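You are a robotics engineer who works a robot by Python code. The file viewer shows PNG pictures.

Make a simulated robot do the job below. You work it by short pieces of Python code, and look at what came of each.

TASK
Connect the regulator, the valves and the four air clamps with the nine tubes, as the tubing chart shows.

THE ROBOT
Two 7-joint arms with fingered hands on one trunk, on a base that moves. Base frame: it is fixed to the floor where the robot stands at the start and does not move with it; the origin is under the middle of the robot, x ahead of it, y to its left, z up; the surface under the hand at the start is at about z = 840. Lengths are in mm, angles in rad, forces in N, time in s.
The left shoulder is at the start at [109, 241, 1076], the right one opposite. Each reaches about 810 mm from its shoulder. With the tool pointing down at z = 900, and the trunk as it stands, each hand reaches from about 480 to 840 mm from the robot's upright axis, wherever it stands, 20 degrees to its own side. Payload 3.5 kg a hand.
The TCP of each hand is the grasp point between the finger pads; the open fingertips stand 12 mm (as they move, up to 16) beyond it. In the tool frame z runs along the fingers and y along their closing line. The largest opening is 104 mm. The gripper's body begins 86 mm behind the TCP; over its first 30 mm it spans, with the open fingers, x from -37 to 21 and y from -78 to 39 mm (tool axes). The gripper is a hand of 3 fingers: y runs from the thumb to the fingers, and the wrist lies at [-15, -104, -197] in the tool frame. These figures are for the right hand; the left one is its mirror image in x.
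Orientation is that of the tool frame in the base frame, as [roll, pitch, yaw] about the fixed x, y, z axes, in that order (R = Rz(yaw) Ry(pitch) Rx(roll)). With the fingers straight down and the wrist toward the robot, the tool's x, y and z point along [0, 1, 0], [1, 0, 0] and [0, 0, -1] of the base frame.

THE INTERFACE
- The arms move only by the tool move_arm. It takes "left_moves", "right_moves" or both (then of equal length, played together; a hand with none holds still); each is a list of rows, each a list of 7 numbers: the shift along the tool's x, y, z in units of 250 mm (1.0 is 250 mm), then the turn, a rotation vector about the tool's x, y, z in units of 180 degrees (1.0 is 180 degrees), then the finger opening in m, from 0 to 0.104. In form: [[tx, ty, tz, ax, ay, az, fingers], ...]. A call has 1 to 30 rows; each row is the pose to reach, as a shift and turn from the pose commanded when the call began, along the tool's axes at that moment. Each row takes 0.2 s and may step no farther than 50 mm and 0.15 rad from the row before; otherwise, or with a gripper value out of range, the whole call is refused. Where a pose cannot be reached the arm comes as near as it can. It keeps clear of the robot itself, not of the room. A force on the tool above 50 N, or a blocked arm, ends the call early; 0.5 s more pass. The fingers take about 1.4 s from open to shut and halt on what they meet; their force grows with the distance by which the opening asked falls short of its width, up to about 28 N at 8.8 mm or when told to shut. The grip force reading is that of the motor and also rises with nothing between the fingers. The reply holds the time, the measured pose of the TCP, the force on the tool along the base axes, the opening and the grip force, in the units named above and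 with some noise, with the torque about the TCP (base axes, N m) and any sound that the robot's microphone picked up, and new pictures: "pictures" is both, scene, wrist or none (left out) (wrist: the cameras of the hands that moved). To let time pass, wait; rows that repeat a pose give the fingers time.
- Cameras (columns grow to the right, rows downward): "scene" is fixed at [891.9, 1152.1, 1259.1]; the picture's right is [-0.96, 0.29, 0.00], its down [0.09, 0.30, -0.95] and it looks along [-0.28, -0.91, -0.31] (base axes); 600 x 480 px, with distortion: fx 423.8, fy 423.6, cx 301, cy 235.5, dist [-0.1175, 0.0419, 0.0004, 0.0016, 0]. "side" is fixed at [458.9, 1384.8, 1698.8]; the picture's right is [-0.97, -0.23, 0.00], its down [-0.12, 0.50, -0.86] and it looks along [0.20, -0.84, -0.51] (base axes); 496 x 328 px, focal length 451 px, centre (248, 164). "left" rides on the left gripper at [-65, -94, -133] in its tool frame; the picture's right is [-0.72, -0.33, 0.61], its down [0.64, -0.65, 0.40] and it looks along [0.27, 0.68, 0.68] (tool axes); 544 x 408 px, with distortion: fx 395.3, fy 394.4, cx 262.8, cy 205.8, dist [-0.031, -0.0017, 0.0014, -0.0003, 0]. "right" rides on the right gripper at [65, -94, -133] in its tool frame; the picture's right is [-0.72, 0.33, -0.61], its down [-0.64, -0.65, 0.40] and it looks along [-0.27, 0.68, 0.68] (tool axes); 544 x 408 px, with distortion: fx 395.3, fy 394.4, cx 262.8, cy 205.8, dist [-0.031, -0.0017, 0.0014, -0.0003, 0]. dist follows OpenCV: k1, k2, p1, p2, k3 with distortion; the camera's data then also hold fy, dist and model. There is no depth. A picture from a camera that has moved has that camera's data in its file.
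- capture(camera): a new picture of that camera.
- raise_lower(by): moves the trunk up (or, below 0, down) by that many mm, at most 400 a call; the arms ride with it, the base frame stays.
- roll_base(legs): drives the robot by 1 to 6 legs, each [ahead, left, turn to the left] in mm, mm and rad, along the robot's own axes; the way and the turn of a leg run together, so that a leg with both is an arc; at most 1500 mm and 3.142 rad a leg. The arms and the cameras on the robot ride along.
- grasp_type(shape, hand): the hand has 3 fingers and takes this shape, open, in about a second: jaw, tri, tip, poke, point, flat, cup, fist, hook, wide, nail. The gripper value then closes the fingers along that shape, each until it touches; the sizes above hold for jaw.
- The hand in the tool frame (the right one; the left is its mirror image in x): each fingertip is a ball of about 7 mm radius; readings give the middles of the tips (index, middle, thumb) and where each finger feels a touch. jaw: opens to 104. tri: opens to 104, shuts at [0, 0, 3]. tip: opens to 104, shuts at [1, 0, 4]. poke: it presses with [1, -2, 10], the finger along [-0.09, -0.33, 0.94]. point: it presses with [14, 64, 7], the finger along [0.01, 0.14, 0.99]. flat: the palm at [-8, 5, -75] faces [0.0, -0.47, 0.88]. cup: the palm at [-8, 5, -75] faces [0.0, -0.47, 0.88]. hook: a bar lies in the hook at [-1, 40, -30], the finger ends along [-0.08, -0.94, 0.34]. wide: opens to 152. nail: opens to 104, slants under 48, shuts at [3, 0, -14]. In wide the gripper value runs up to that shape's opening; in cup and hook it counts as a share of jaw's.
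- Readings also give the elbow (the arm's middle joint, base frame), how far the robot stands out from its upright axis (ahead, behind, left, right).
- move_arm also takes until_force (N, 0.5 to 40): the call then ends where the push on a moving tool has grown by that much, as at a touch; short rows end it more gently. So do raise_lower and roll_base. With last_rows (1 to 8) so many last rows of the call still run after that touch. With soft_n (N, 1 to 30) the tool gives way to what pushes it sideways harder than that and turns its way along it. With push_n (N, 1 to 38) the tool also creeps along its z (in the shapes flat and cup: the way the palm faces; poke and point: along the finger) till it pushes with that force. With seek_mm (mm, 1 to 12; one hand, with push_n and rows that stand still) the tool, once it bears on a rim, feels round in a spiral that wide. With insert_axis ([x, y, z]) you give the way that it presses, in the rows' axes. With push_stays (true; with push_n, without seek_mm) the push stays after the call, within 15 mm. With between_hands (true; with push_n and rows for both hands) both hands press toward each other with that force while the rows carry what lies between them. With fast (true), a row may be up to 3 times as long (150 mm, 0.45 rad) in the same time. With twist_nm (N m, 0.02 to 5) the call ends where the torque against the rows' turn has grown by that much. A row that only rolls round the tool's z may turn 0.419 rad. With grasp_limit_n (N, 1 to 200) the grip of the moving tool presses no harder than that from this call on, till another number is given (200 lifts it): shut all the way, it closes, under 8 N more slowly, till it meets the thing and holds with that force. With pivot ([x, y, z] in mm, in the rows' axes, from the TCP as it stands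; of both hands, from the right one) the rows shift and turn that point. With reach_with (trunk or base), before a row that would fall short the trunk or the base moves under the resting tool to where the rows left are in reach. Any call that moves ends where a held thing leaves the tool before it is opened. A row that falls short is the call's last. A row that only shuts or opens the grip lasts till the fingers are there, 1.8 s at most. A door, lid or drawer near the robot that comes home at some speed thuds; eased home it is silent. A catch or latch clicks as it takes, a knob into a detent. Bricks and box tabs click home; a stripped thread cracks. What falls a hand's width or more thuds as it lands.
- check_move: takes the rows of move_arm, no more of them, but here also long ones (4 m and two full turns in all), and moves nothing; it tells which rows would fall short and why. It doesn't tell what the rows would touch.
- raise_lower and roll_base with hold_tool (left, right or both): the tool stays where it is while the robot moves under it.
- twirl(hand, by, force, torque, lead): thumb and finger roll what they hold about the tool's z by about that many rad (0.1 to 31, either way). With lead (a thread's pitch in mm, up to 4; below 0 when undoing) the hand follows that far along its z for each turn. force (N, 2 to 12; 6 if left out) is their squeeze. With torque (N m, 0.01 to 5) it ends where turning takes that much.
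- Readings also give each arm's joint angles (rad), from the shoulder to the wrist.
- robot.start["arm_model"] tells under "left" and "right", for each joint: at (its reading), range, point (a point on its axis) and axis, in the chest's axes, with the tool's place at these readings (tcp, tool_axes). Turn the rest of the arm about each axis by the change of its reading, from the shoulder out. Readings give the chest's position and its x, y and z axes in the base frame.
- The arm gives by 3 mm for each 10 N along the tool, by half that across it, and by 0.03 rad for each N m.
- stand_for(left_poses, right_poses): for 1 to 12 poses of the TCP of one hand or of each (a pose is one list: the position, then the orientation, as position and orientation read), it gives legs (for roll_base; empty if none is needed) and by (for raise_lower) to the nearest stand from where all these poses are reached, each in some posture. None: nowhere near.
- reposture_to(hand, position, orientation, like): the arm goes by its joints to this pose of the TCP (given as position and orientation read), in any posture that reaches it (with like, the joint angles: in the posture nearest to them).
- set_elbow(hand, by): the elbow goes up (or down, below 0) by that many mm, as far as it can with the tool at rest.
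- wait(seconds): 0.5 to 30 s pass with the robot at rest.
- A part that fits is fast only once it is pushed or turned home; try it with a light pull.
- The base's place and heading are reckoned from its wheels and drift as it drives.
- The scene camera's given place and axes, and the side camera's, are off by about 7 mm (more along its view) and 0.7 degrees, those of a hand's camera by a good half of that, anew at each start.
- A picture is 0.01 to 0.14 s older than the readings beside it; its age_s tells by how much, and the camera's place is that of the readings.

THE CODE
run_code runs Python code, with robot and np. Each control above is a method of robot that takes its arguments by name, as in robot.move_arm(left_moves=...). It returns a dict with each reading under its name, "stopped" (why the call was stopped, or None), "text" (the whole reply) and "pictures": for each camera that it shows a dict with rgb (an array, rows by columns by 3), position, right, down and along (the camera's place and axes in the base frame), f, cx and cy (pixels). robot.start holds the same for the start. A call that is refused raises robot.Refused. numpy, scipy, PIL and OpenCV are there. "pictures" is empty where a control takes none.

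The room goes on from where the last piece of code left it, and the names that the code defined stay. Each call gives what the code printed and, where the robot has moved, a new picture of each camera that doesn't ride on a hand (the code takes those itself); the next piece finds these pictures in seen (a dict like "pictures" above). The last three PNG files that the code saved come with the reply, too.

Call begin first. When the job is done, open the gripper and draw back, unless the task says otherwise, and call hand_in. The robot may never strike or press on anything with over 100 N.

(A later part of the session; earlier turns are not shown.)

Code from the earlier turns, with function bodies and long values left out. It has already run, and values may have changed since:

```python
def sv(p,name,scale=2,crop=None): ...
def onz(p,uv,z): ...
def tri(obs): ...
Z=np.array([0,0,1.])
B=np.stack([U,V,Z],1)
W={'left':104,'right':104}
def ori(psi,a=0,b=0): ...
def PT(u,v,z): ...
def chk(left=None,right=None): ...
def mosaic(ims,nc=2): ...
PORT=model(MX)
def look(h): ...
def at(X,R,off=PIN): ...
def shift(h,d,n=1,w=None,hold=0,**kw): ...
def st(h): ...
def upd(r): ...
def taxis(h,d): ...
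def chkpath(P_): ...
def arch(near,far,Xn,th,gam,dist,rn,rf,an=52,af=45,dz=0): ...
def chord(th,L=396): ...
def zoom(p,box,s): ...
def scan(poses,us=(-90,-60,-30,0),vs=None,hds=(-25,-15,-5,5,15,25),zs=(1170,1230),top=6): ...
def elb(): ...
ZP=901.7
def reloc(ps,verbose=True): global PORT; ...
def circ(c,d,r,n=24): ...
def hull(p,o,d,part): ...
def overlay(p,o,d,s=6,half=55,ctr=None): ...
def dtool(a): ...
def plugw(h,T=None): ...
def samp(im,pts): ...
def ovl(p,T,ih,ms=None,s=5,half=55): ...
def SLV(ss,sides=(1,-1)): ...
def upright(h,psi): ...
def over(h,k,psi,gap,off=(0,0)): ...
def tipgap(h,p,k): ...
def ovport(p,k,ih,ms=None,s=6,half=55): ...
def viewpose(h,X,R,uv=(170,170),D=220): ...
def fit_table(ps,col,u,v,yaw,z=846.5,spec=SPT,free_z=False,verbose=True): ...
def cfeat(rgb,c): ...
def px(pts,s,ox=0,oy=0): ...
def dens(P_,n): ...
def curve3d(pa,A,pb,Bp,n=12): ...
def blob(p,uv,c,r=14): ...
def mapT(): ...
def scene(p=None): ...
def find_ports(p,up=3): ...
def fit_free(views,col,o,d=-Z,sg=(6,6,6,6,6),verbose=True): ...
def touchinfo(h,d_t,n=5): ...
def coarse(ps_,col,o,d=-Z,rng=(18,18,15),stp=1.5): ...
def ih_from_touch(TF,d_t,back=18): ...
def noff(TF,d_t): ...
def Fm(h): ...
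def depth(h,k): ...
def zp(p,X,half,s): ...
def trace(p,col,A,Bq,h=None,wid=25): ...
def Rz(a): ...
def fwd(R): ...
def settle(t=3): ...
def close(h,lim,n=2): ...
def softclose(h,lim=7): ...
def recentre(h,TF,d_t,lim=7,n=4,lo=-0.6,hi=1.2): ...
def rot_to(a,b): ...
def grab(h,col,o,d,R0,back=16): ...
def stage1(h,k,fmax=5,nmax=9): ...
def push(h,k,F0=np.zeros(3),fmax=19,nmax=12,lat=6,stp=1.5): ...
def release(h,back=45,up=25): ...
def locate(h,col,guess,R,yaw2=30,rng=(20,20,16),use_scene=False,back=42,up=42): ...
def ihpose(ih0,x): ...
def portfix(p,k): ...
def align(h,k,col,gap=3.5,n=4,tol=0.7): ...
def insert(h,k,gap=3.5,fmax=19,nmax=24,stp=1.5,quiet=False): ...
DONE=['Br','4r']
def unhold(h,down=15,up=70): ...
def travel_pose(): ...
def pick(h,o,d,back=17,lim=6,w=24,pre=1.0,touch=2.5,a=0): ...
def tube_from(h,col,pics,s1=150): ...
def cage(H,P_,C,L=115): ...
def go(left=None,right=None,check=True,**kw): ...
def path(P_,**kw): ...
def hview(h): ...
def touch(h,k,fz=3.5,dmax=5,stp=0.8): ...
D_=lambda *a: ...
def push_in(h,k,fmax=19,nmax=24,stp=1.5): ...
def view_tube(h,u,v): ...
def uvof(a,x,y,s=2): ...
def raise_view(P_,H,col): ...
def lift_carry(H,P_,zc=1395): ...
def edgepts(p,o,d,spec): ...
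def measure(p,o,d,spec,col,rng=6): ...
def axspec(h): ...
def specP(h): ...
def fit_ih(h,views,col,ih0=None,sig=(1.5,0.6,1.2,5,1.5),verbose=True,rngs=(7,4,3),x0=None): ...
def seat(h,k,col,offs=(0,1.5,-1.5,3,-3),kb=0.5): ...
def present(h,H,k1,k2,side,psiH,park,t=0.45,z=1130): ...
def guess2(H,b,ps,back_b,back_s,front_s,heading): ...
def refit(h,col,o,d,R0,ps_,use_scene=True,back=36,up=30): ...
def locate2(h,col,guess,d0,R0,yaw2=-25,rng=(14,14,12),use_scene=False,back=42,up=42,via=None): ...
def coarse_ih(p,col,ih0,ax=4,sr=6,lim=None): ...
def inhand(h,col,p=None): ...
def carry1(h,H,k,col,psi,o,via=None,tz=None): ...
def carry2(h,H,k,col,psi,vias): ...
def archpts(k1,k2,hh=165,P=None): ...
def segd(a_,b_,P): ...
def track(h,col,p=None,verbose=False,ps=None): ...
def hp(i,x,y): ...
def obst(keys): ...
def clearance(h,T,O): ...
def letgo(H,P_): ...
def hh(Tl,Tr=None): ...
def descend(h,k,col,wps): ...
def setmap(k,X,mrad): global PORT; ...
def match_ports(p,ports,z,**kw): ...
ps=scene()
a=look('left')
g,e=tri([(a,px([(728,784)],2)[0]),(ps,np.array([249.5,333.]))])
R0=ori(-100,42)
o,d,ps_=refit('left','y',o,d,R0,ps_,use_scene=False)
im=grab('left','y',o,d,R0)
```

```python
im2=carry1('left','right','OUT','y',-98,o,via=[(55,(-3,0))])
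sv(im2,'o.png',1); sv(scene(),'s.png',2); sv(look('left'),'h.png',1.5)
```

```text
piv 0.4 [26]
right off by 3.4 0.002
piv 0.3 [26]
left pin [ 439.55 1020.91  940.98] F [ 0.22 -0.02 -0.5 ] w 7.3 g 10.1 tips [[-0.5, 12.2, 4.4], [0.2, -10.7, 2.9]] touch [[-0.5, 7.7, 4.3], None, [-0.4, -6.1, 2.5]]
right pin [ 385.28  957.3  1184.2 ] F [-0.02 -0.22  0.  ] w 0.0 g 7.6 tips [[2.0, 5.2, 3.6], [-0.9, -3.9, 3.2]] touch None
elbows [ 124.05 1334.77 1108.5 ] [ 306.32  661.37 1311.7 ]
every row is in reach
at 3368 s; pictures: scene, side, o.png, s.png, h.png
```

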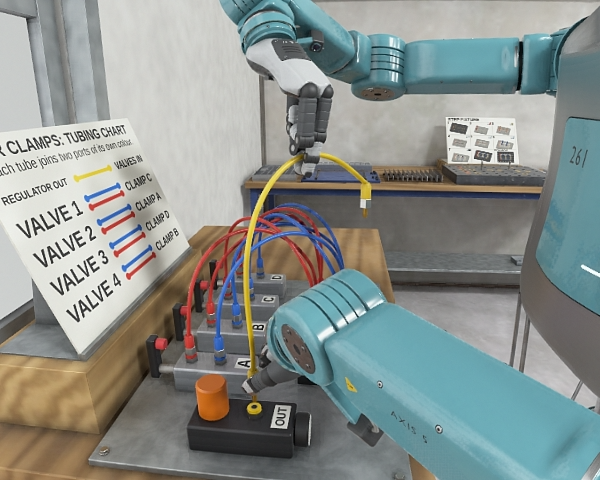

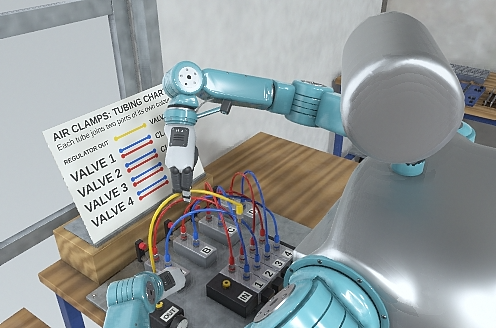

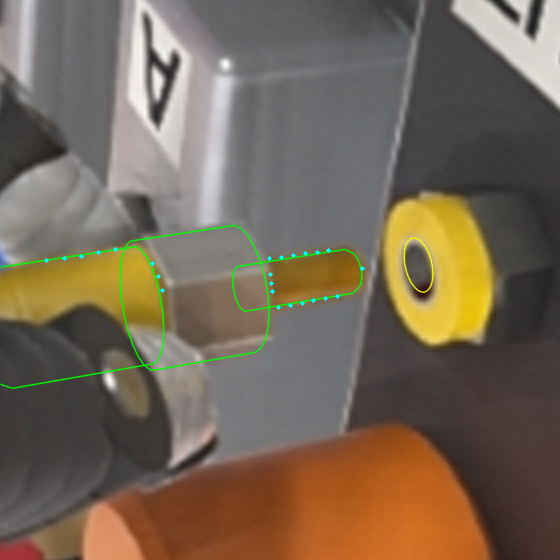

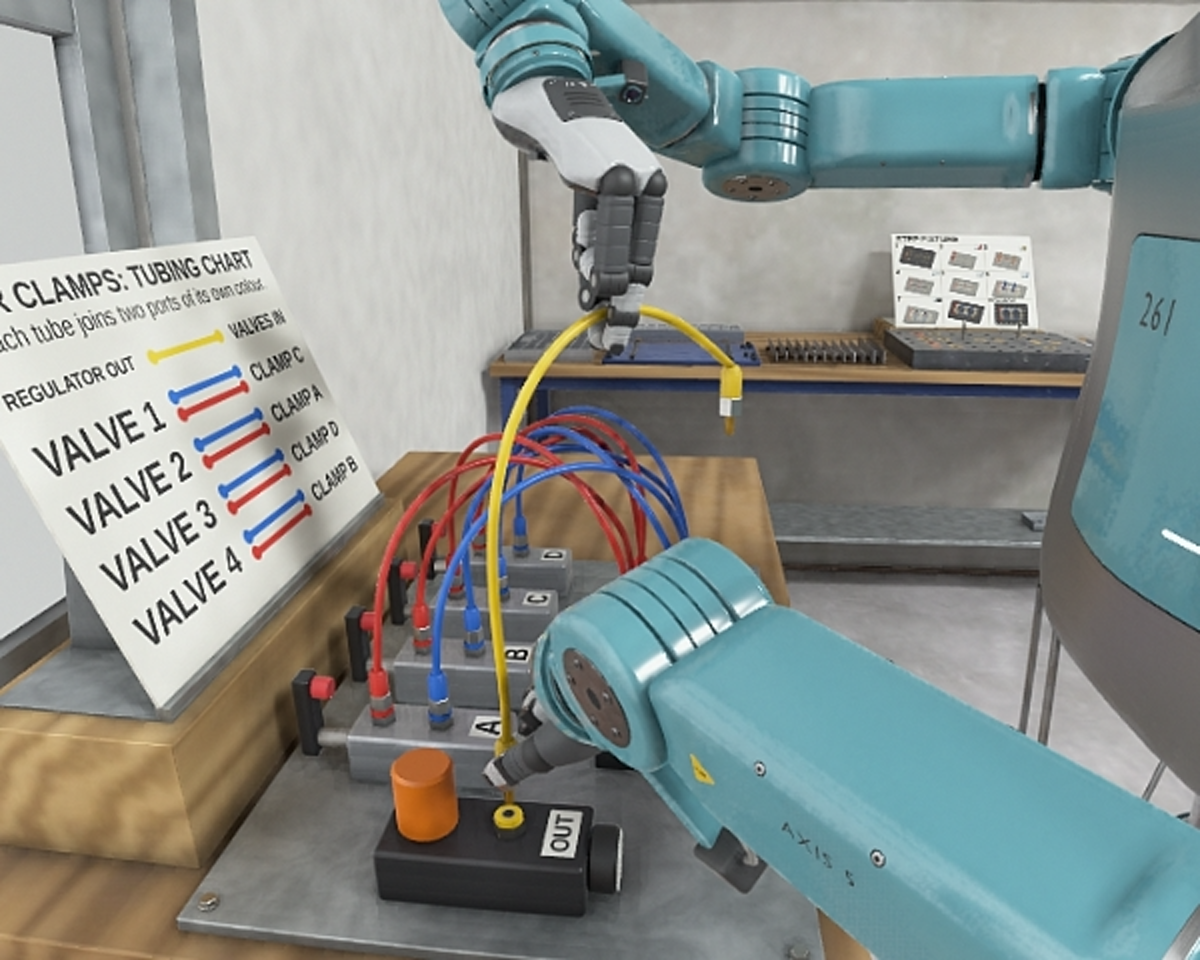

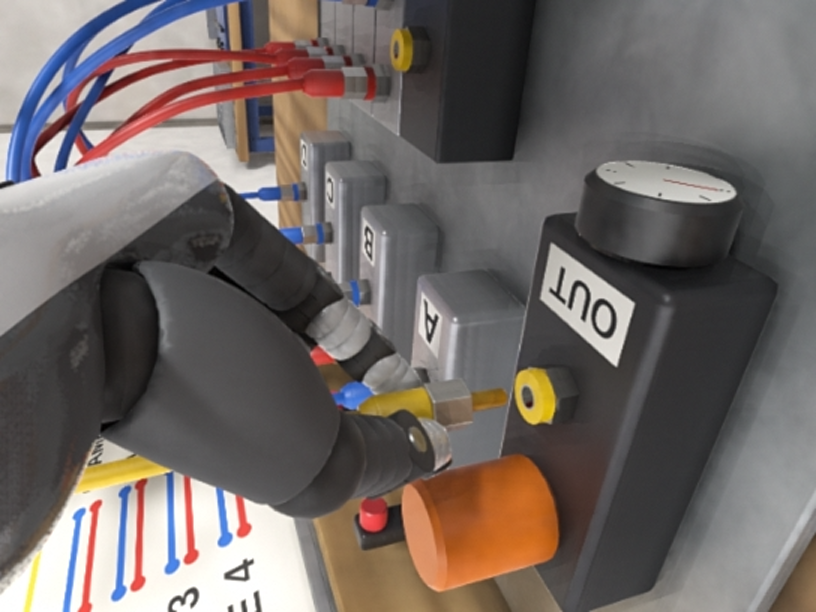

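```python
shift('right',-Z*10,n=3)
why=seat('left','OUT','y'); st('left'); st('right')
```

```text
align err [ 1.14  1.1  -4.8 ] dl [0.57 0.47 0.16] ['OUT'] axis [-0.    0.02] piv -0.0 [26]
 align err [ 0.28 -0.71 -1.29] dl [0. 0. 0.] [] axis [-0.02  0.04] piv -1.2 [26]
 align err [0.15 0.9  0.96] dl [0. 0. 0.] [] axis [-0.01 -0.01] piv -0.5 [26]
 align err [-0.96 -0.41  0.13] dl [0. 0. 0.] [] axis [-0.01  0.02] piv -0.7 [26]
 tip y -0.7 toward camera 0.4 hv [ 0.72 -0.7 ]
>> heard: snap
c2.5 d-0.5 F(-0.2,0.2,0.1) | c4.0 d-0.7 F(0.3,-0.2,0.3) | c5.5 d1.8 F(-0.3,0.1,-0.2) | c7.0 d2.6 F(-0.1,-0.3,1.4) | c8.5 d3.1 F(0.1,-0.7,2.8) | c10.0 d5.1 F(-0.2,-1.2,3.9) | c11.5 d7.0 F(0.1,-0.7,2.9) | c13.0 d7.0 F(0.4,-0.5,4.8) | c14.5 d8.6 F(0.4,0.3,5.4) | c16.0 d8.9 F(0.2,0.1,6.4) | c17.5 d9.2 F(-0.0,0.1,6.9) | c19.0 d10.2 F(-0.3,0.2,9.2) | c20.5 d10.8 F(0.2,1.0,10.5) | c22.0 d12.6 F(-0.2,0.1,11.7) | c23.5 d15.2 F(-0.0,0.1,9.1) | c25.0 d15.6 F(-1.1,0.6,10.3)
-> snap end [0.28 0.94] lat [ 0.02 -0.08]
left pin [ 440.24 1022.37  917.19] F [-1.05  0.43 10.8 ] w 7.6 g 9.9 tips [[-0.5, 12.2, 4.4], [1.1, -11.4, 3.0]] touch [[-0.7, 6.6, 3.7], None, [-0.2, -6.5, 2.9]]
right pin [ 384.61  956.59 1175.3 ] F [-0.39  0.16 -0.6 ] w 0.0 g 6.9 tips [[2.0, 5.2, 3.6], [-0.9, -3.9, 3.2]] touch None
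at 3394 s; pictures: scene, side, o.png
```

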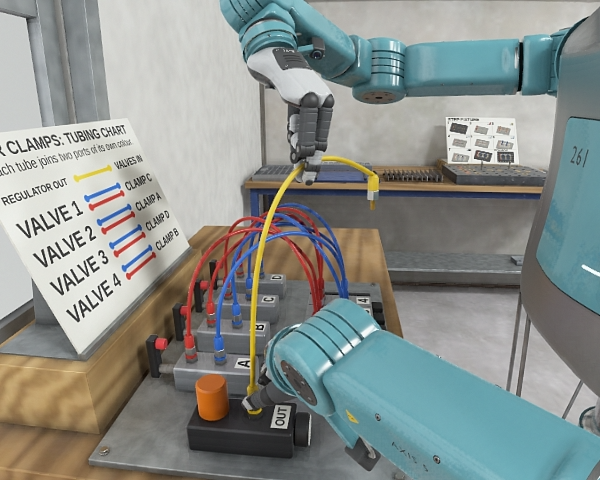

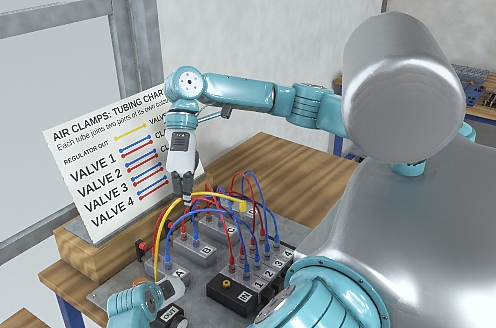

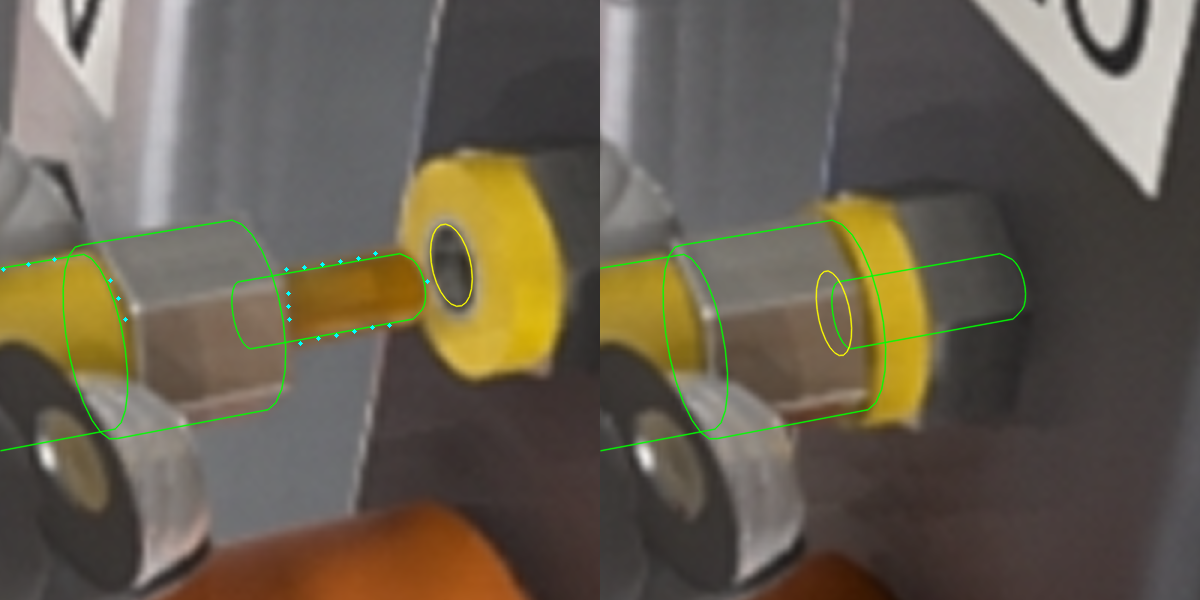

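```python
release('left',55,35); DONE.append('OUT'); st('left')
W['left']=30
for T in (at(PT(345,1030,1000),ori(-105,38)),):
    print(chk(left=T).split('\n')[0]); go(left=T,step=10,until_force=3)
for psi in (135,140,145):
    print(psi,chk(right=[at(PT(415,975,1145),ori(psi,-5)),at(PT(385,905,1040),ori(psi,-15))]).split('\n')[0][:200])
O=obst(['1b','1r','2b','2r'])
for psi in (-90,-100,-110,-120,-130,-140):
    T=at(PORT['IN']+Z*12,ori(psi,43)); print(psi,clearance('left',T,O),chk(left=T).split('\n')[0][:100],hh(T,at(PT(385,905,1040),ori(140,-15))))
```

```text
left pin [ 384.96 1031.2   952.58] F [-0.68  0.59  0.4 ] w 23.2 g 0.0 tips [[0.0, 21.8, 4.9], [-0.1, -21.6, 3.5]] touch None
every row is in reach
135 every row is in reach
140 every row is in reach
145 every row is in reach
-90 (9, 'idx', '1b') every row is in reach (58, 3, 0)
-100 (16, 'idx', '1b') every row is in reach (53, 3, 0)
-110 (22, 'idx', '1b') every row is in reach (48, 3, 0)
-120 (27, 'mid', '1b') every row is in reach (43, 3, 0)
-130 (30, 'idx', '1b') every row is in reach (39, 3, 0)
-140 (33, 'idx', '1b') every row is in reach (34, 3, 0)
at 3402 s; pictures: scene, side
```

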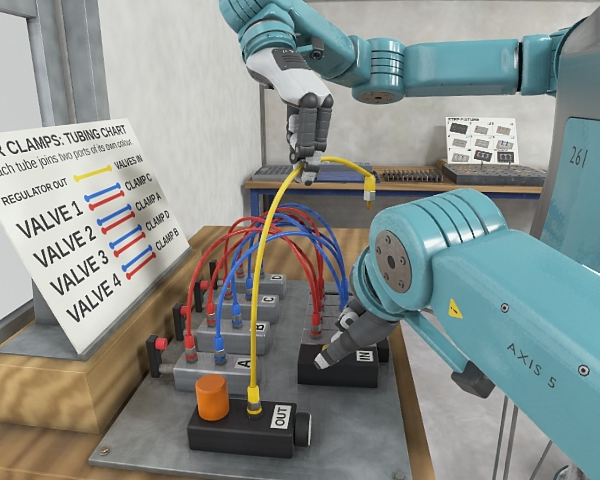

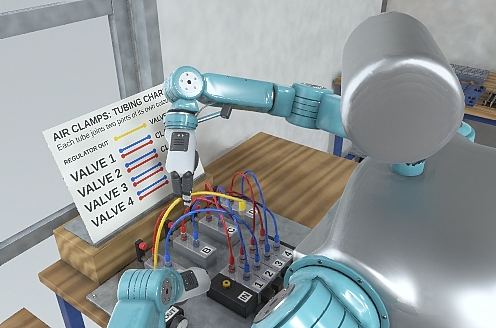

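```python
go(right=at(PT(415,972,1140),ori(140,-8)),step=5,astep=0.035,until_force=2.5)
T=at(PT(335,1010,1075),ori(-105,40)); print(chk(left=T).split('\n')[0],hh(T)); go(left=T,step=10,until_force=3)
settle(5); st('right'); elb()
ps=scene(); b=look('right'); a=look('left'); reloc([a,b])
sv(ps,'s.png',2); sv(mosaic([a,b]),'h.png',1.5)
```

```text
every row is in reach (79, 1, 0)
right pin [ 415.95  970.55 1138.83] F [-0.95 -0.07 -0.2 ] w 0.0 g 6.9 tips [[2.0, 5.2, 3.6], [-0.9, -3.9, 3.2]] touch None
elbows [ 121.01 1370.86 1147.  ] [ 305.17  689.25 1285.4 ]
map shift [-29.45  29.95] mrad 0.0
  left {'IN': [0.0, -0.0]}
  right {}
at 3415 s; pictures: scene, side, s.png, h.png
```

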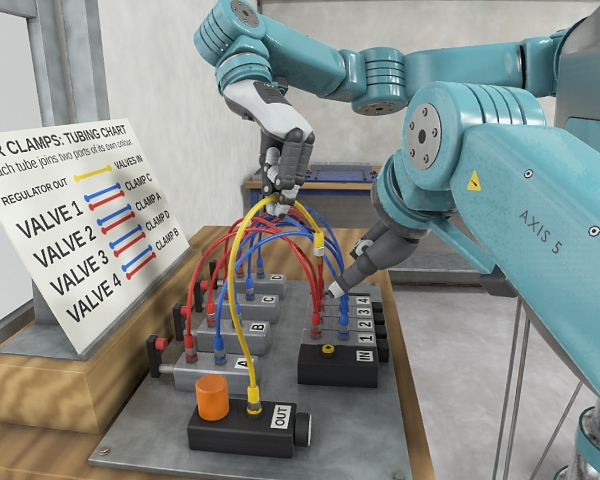

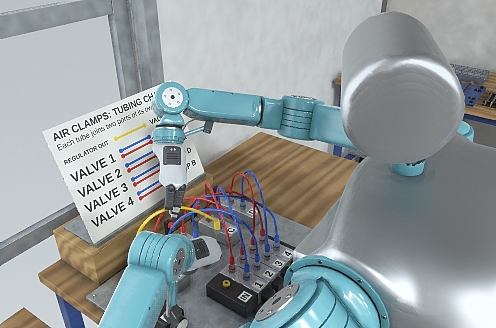

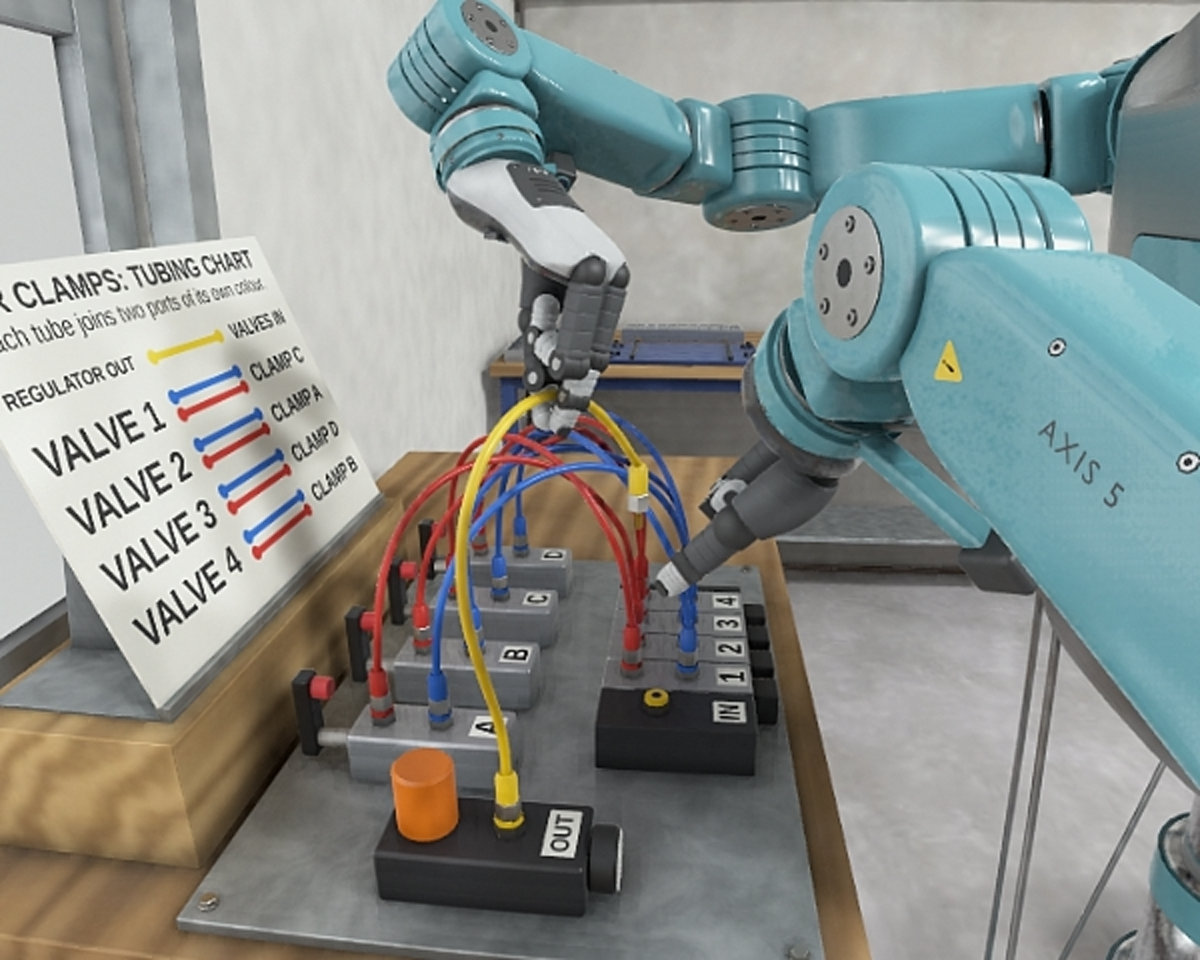

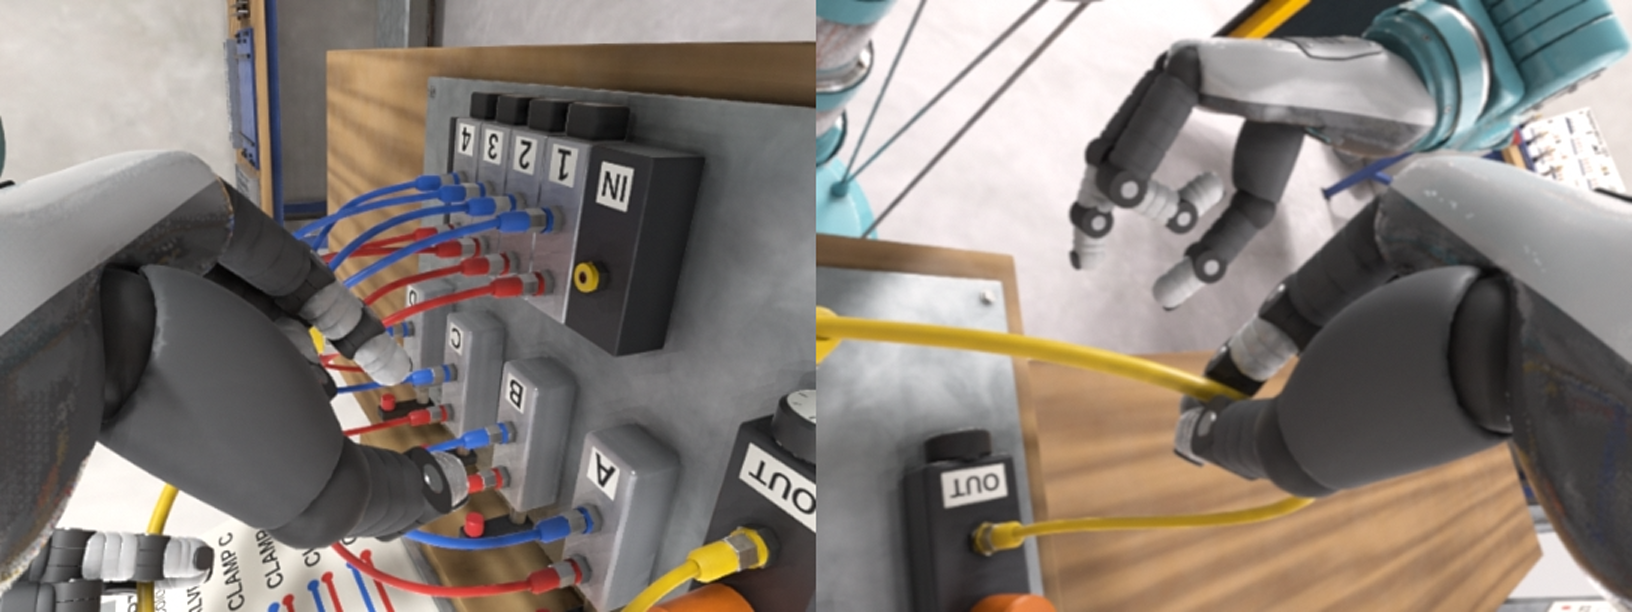

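```python
setmap('IN',PORT['IN'].copy(),62); print(B.T@PORT['IN'])
Xb,e=tri([(b,px([(822,325)],1.5,816)[0]),(ps,px([(638,465)],2)[0])]); print(B.T@Xb,e)
g=Xb-Z*31; R0=ori(-110,42)
for yw in (-22,20,0):
    Ri=Rz(yw)@R0; X=g+(Z*58-fwd(Ri)*42-Ri[:,1]*18); T=at(X,Ri); print(yw,B.T@X,hh(T),clearance('left',T,obst(['1b','1r'])),chk(left=T).split('\n')[0][:150])
T=at(g+Z*16,R0); print(hh(T),clearance('left',T,obst(['1b','1r'])),chk(left=T).split('\n')[0][:150])
```

```text
[365.01 874.42 901.72]
[ 376.88  886.42 1086.83] [0.5021218627839481, 0.5021218627840788]
-22 [ 357.71  927.9  1113.83] (25, 2, 0) (124, 'idx', '1b') every row is in reach
20 [ 334.88  904.42 1113.83] (82, 2, 0) (110, 'idx', '1b') every row is in reach
0 [ 343.57  917.7  1113.83] (58, 2, 0) (118, 'idx', '1b') every row is in reach
(37, 3, 0) (62, 'idx', '1b') every row is in reach
at 3415 s; pictures: scene, side
```

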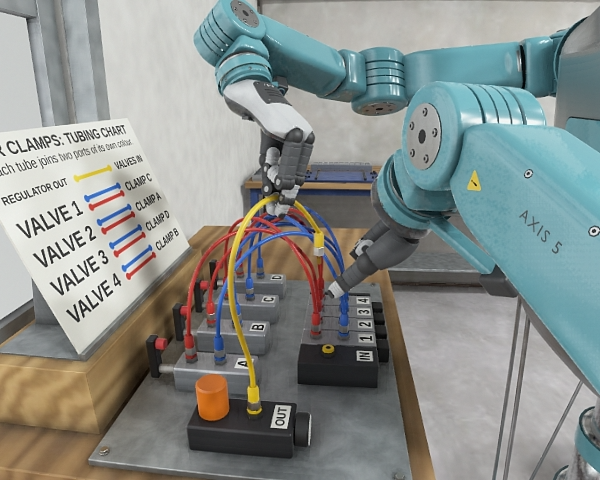

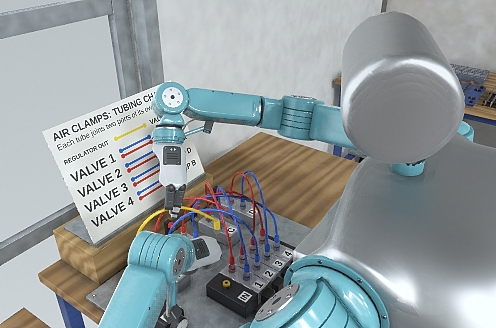

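```python
o,d,ps_=locate2('left','y',g,-Z,R0,yaw2=20,rng=(10,10,10),via=D_(-15,20,0))
o,d,ps_=refit('left','y',o,d,R0,ps_,use_scene=False)
print(B.T@o,B.T@d); elb()
for q in ps_:
    m=match_ports(q,{'IN':PORT['IN']},ZP,tol=10)
    if 'IN' in m: print(B.T@(onz(q,m['IN'],ZP)-PORT['IN']))
```

```text
coarse [ 378.88  884.42 1051.83] score 11.4
plug [ 378.2   884.3  1054.01] dir [-0.03  0.02 -1.  ] pts [33, 31] rms 0.68 sd [0.17 0.3  0.21 0.6  0.58]
plug [ 377.68  884.64 1054.74] dir [-0.02  0.01 -1.  ] pts [31, 29, 32] rms 0.63 sd [0.12 0.23 0.15 0.41 0.42]
[ 377.68  884.64 1054.74] [-0.02  0.01 -1.  ]
elbows [ 189.52 1283.31 1144.6 ] [ 305.17  689.25 1285.4 ]
[-2.23  1.49 -0.02]
[-0.83  1.33 -0.02]
[-0.38  0.78 -0.02]
at 3433 s; pictures: scene, side, o.png
```

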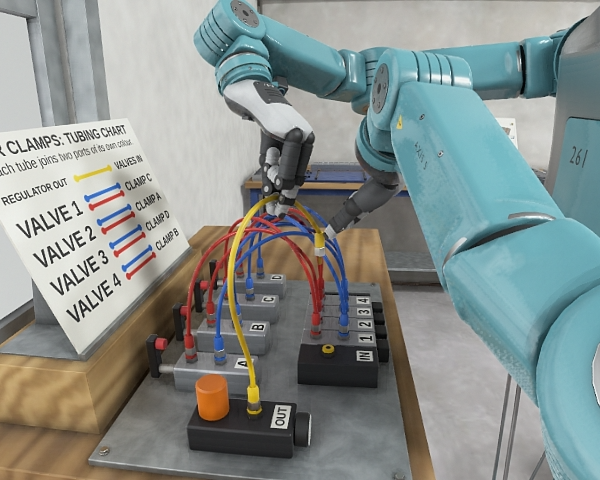

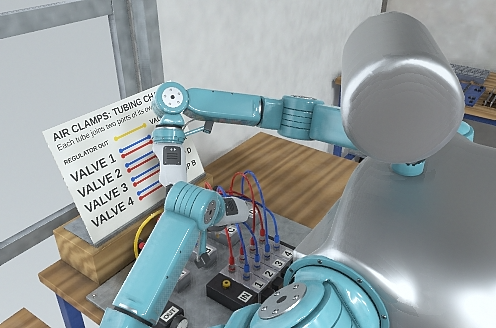

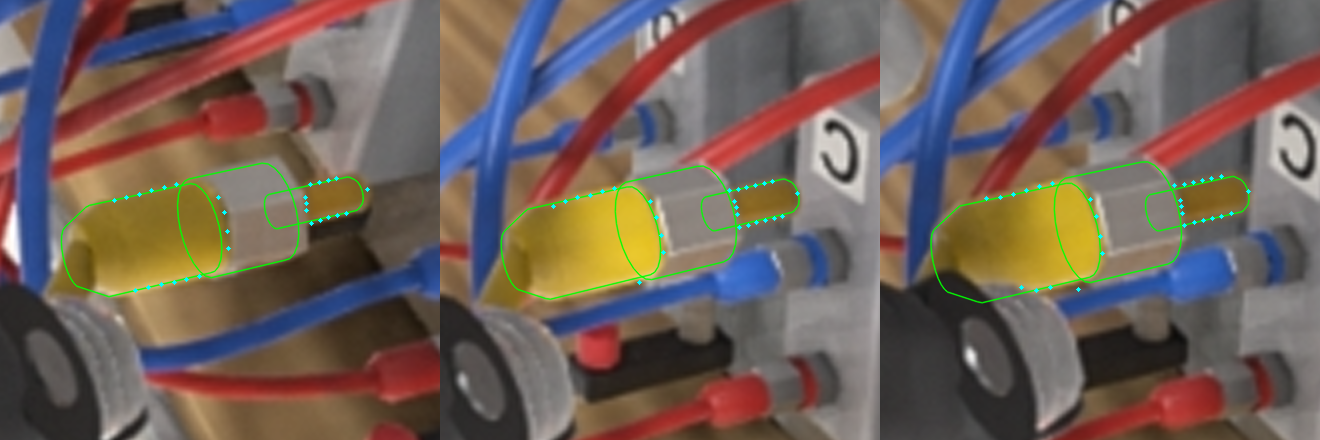

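```python
setmap('IN',PORT['IN']+D_(-0.5,0.7,0),62)
im=grab('left','y',o,-Z,R0); st('left'); st('right'); elb()
if im is not None: sv(im,'h.png',1)
sv(scene(),'s.png',2)
```

```text
touch [[-1.0, 7.0, 4.3], [-0.1, -7.1, 2.7]] tips [[-0.6, 10.5, 4.0], [1.2, -13.4, 3.3]] | n of touch [0.21 0.63] n of tips [ 0.11 -0.76] gap 23.9 g 7.0
 offset 0.79
 in hand score 26.0 [ 1.7  -0.72 -0.97] yaw -2.0 d [-0.66 -0.04  0.75]
left pin [ 377.93  884.35 1070.5 ] F [ 0.89 -0.06  0.2 ] w 10.0 g 10.0 tips [[-0.6, 10.5, 4.0], [0.0, -12.4, 3.4]] touch [[-0.4, 7.2, 4.3], None, [0.5, -7.2, 2.8]]
right pin [ 415.95  970.55 1138.63] F [ 0.09  0.04 -0.6 ] w 0.0 g 7.1 tips [[2.0, 5.2, 3.6], [-0.9, -3.9, 3.2]] touch None
elbows [ 190.21 1263.9  1134.7 ] [ 305.17  689.25 1285.4 ]
at 3449 s; pictures: scene, side, h.png, s.png
```

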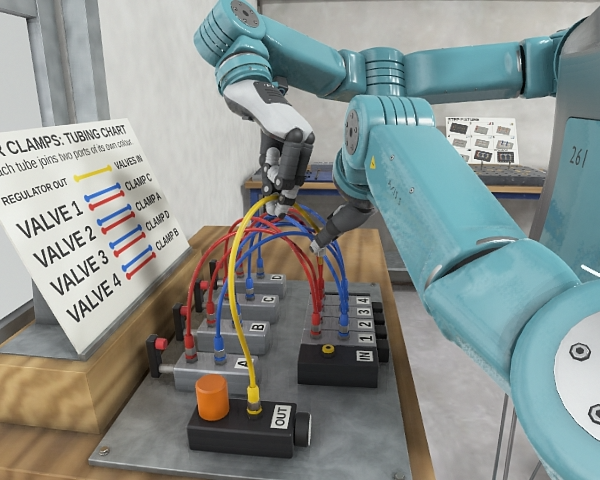

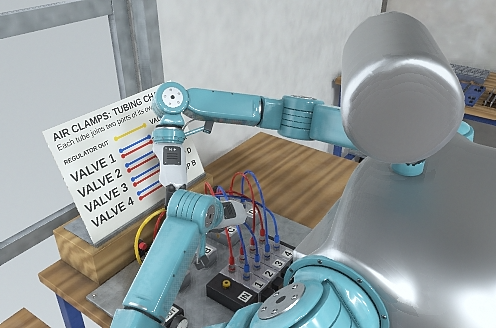

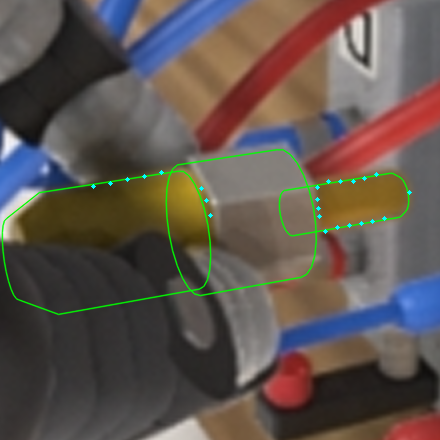

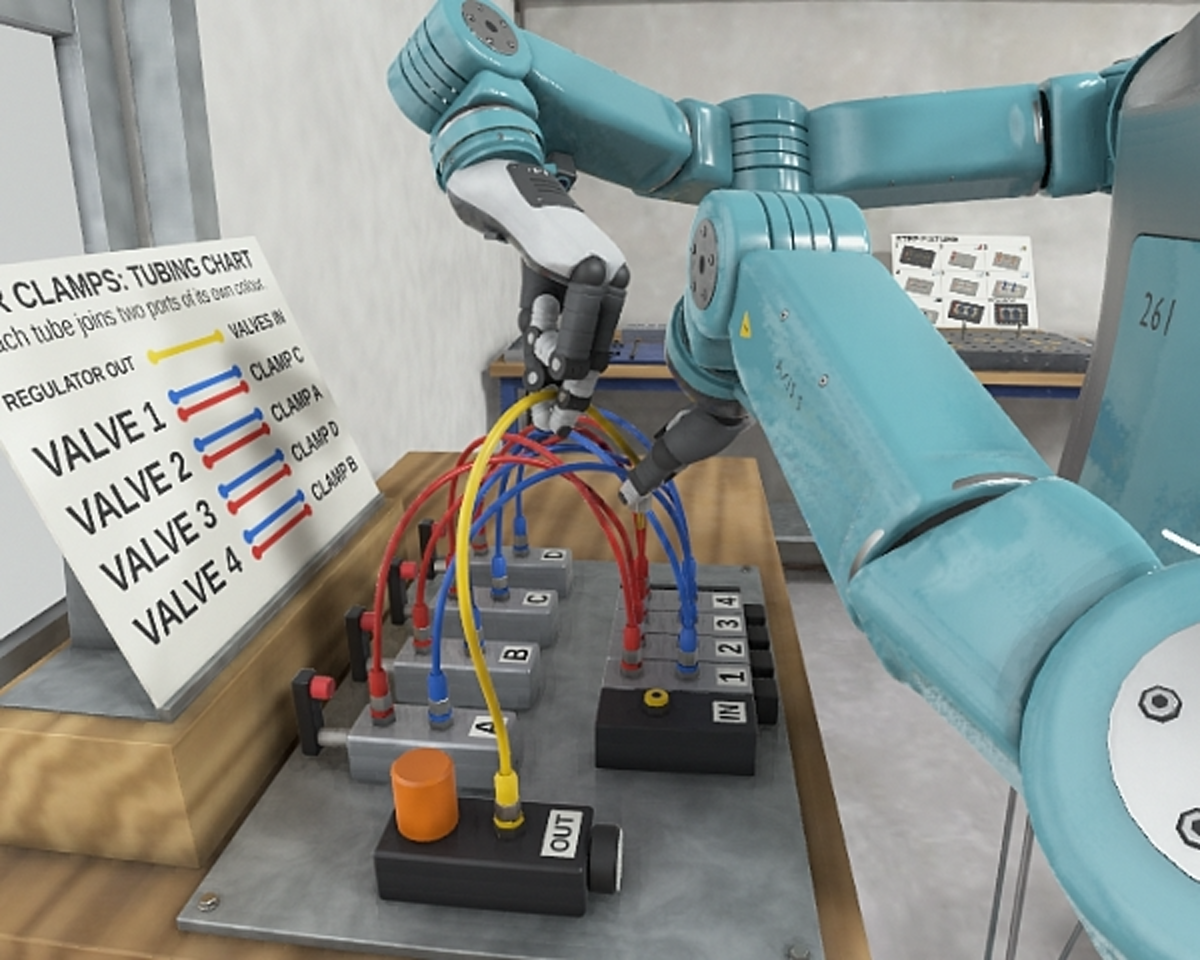

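```python
unhold('right',down=4,up=90); st('left')
s1=scene()
descend('left','IN','y',[(-112,80,(0,6)),(-115,40,(0,3)),(-115,10,(0,0))])
```

```text
right pin [ 414.85  972.69 1136.13] F [-0.07 -0.35 -0.5 ] w 38.8 g 0.0 tips [[0.1, 26.8, 3.7], [-0.1, -28.3, 3.0]] touch None
left pin [ 377.71  884.37 1070.5 ] F [ 0.02 -0.32  0.5 ] w 8.2 g 10.6 tips [[-0.6, 10.5, 4.0], [-0.6, -10.8, 2.9]] touch [[-1.0, 6.9, 3.9], None, [0.4, -5.8, 2.3]]
piv -1.4 [25]
piv -1.4 [26]
piv -1.3 [19]
left off by 4.2 0.01
piv -1.8 [25]
left pin [365.1  878.94 941.69] F [-0.07 -0.35  0.1 ] w 8.1 g 10.0 tips [[-0.6, 10.5, 4.0], [-0.6, -10.8, 2.9]] touch [[-1.0, 7.2, 3.6], None, [-0.3, -6.3, 2.2]]
elbows [ 147.   1267.86 1092.6 ] [ 308.41  702.06 1333.  ]
at 3467 s; pictures: scene, side, o.png, h.png, s.png
```

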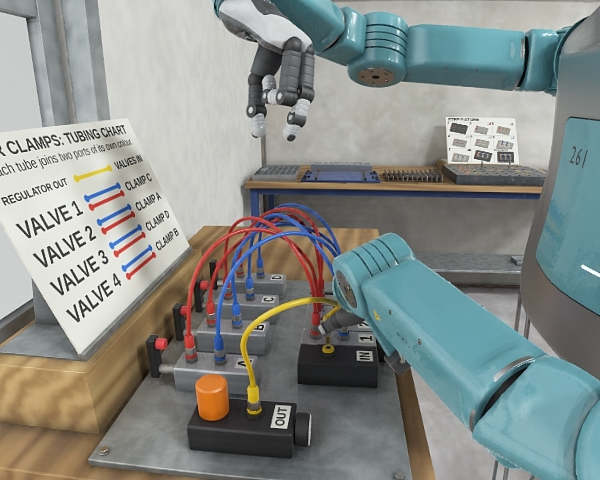

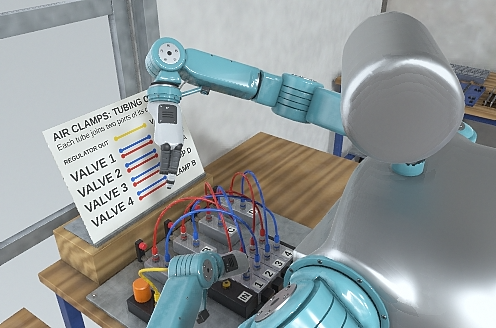

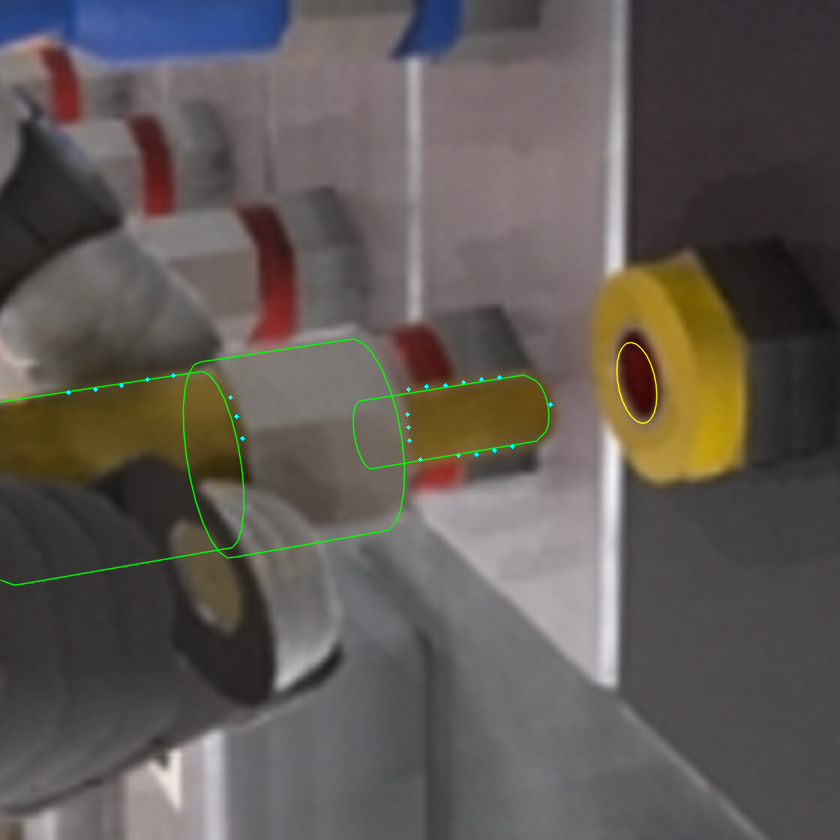

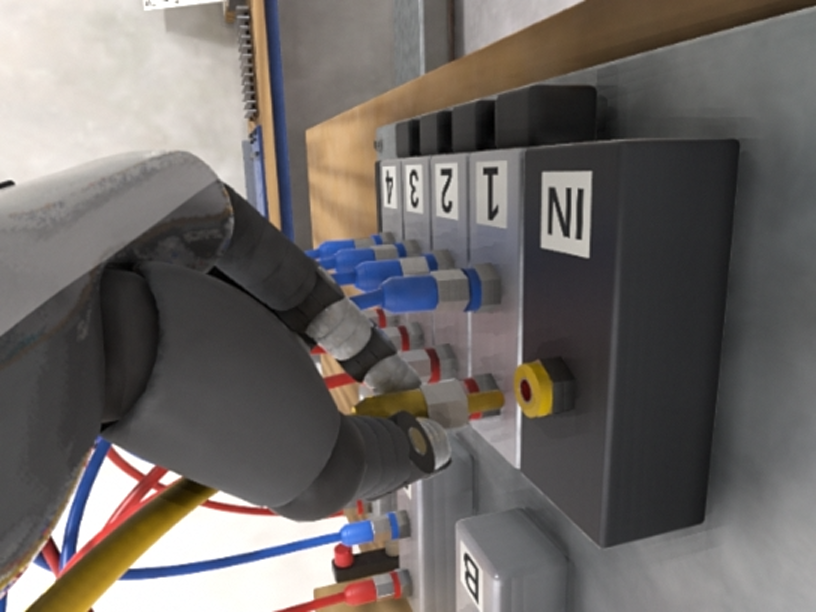

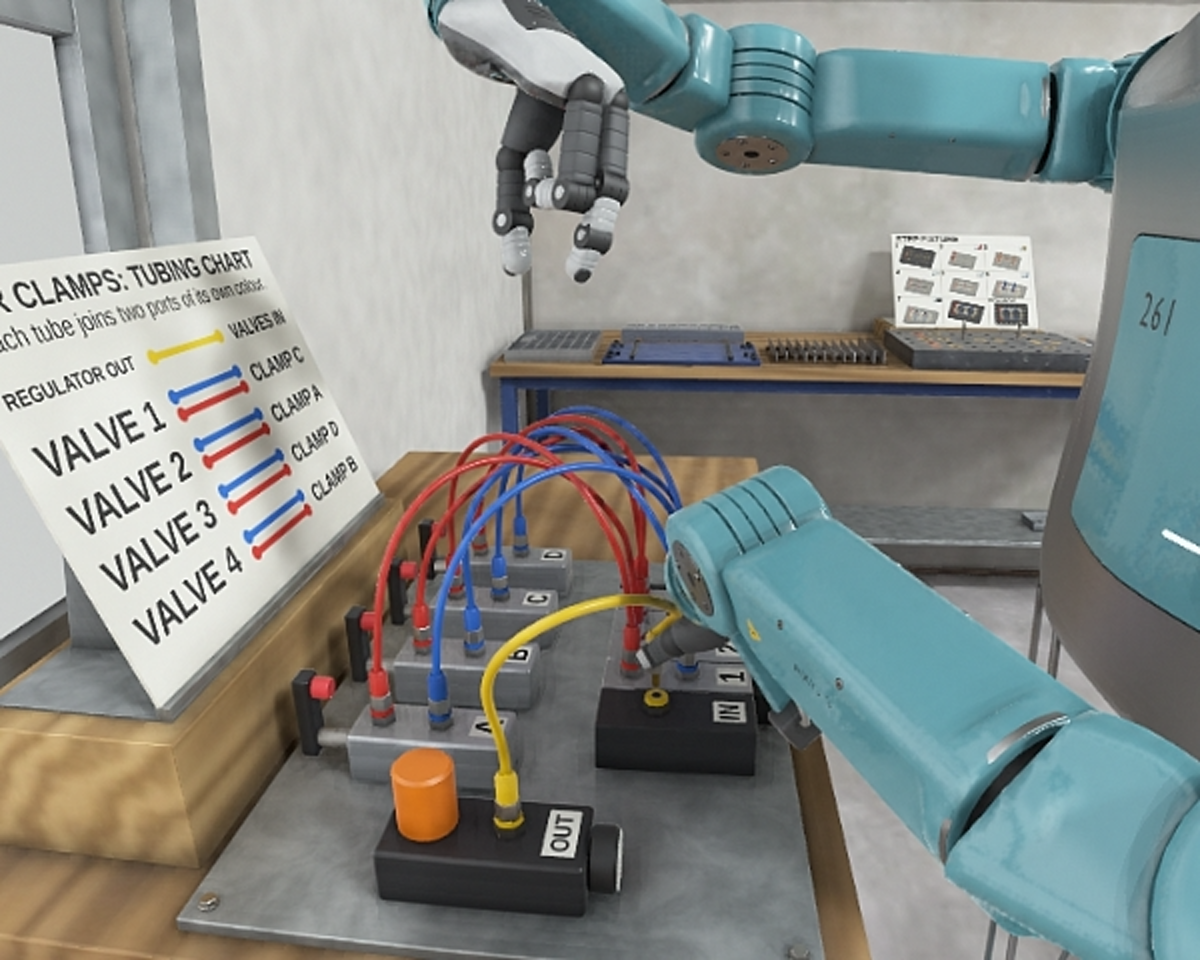

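```python
go(left=over('left','IN',-115,9),step=4,astep=0.04)
why=seat('left','IN','y'); st('left'); sv(scene(),'s.png',2)
```

```text
align err [ 0.77  1.48 -6.11] dl [0. 0. 0.] [] axis [0.   0.01] piv -1.7 [24]
 align err [-0.54 -0.06  1.36] dl [0. 0. 0.] [] axis [-0.    0.01] piv -2.2 [26]
 tip y -2.1 toward camera 1.0 hv [ 0.48 -0.88]
>> heard: snap
c2.5 d0.4 F(0.3,-0.1,0.2) | c4.0 d1.4 F(0.3,-0.1,0.4) | c5.5 d1.6 F(0.1,0.2,1.5) | c7.0 d4.0 F(-0.1,-0.3,2.4) | c8.5 d4.3 F(-0.0,-0.3,3.6) | c10.0 d4.4 F(0.0,-0.6,4.4) | c11.5 d6.8 F(-0.1,-0.9,3.5) | c13.0 d7.2 F(-0.2,0.3,4.1) | c14.5 d6.2 F(0.2,0.5,5.6) | c16.0 d6.7 F(0.2,1.5,8.6) | c17.5 d9.0 F(-0.9,2.2,10.9) | c19.0 d9.2 F(-0.8,1.2,11.4) | c20.5 d10.4 F(-0.5,0.9,12.6) | c22.0 d11.7 F(-0.5,-0.0,12.0) | c23.5 d13.6 F(-1.4,0.2,13.2) | c25.0 d13.6 F(-1.0,0.7,13.0) | c26.5 d18.7 F(-0.3,-0.5,10.1) | c28.0 d19.2 F(-0.4,0.6,12.8)
-> snap end [-1.33  1.57] lat [-1.79  2.35]
left pin [364.24 876.38 911.74] F [-0.24 -0.21 11.6 ] w 7.9 g 10.2 tips [[-0.2, 11.4, 4.1], [5.3, -11.3, 2.0]] touch [[-0.7, 7.1, 4.3], None, [3.0, -6.0, 3.0]]
at 3488 s; pictures: scene, side, o.png, s.png
```

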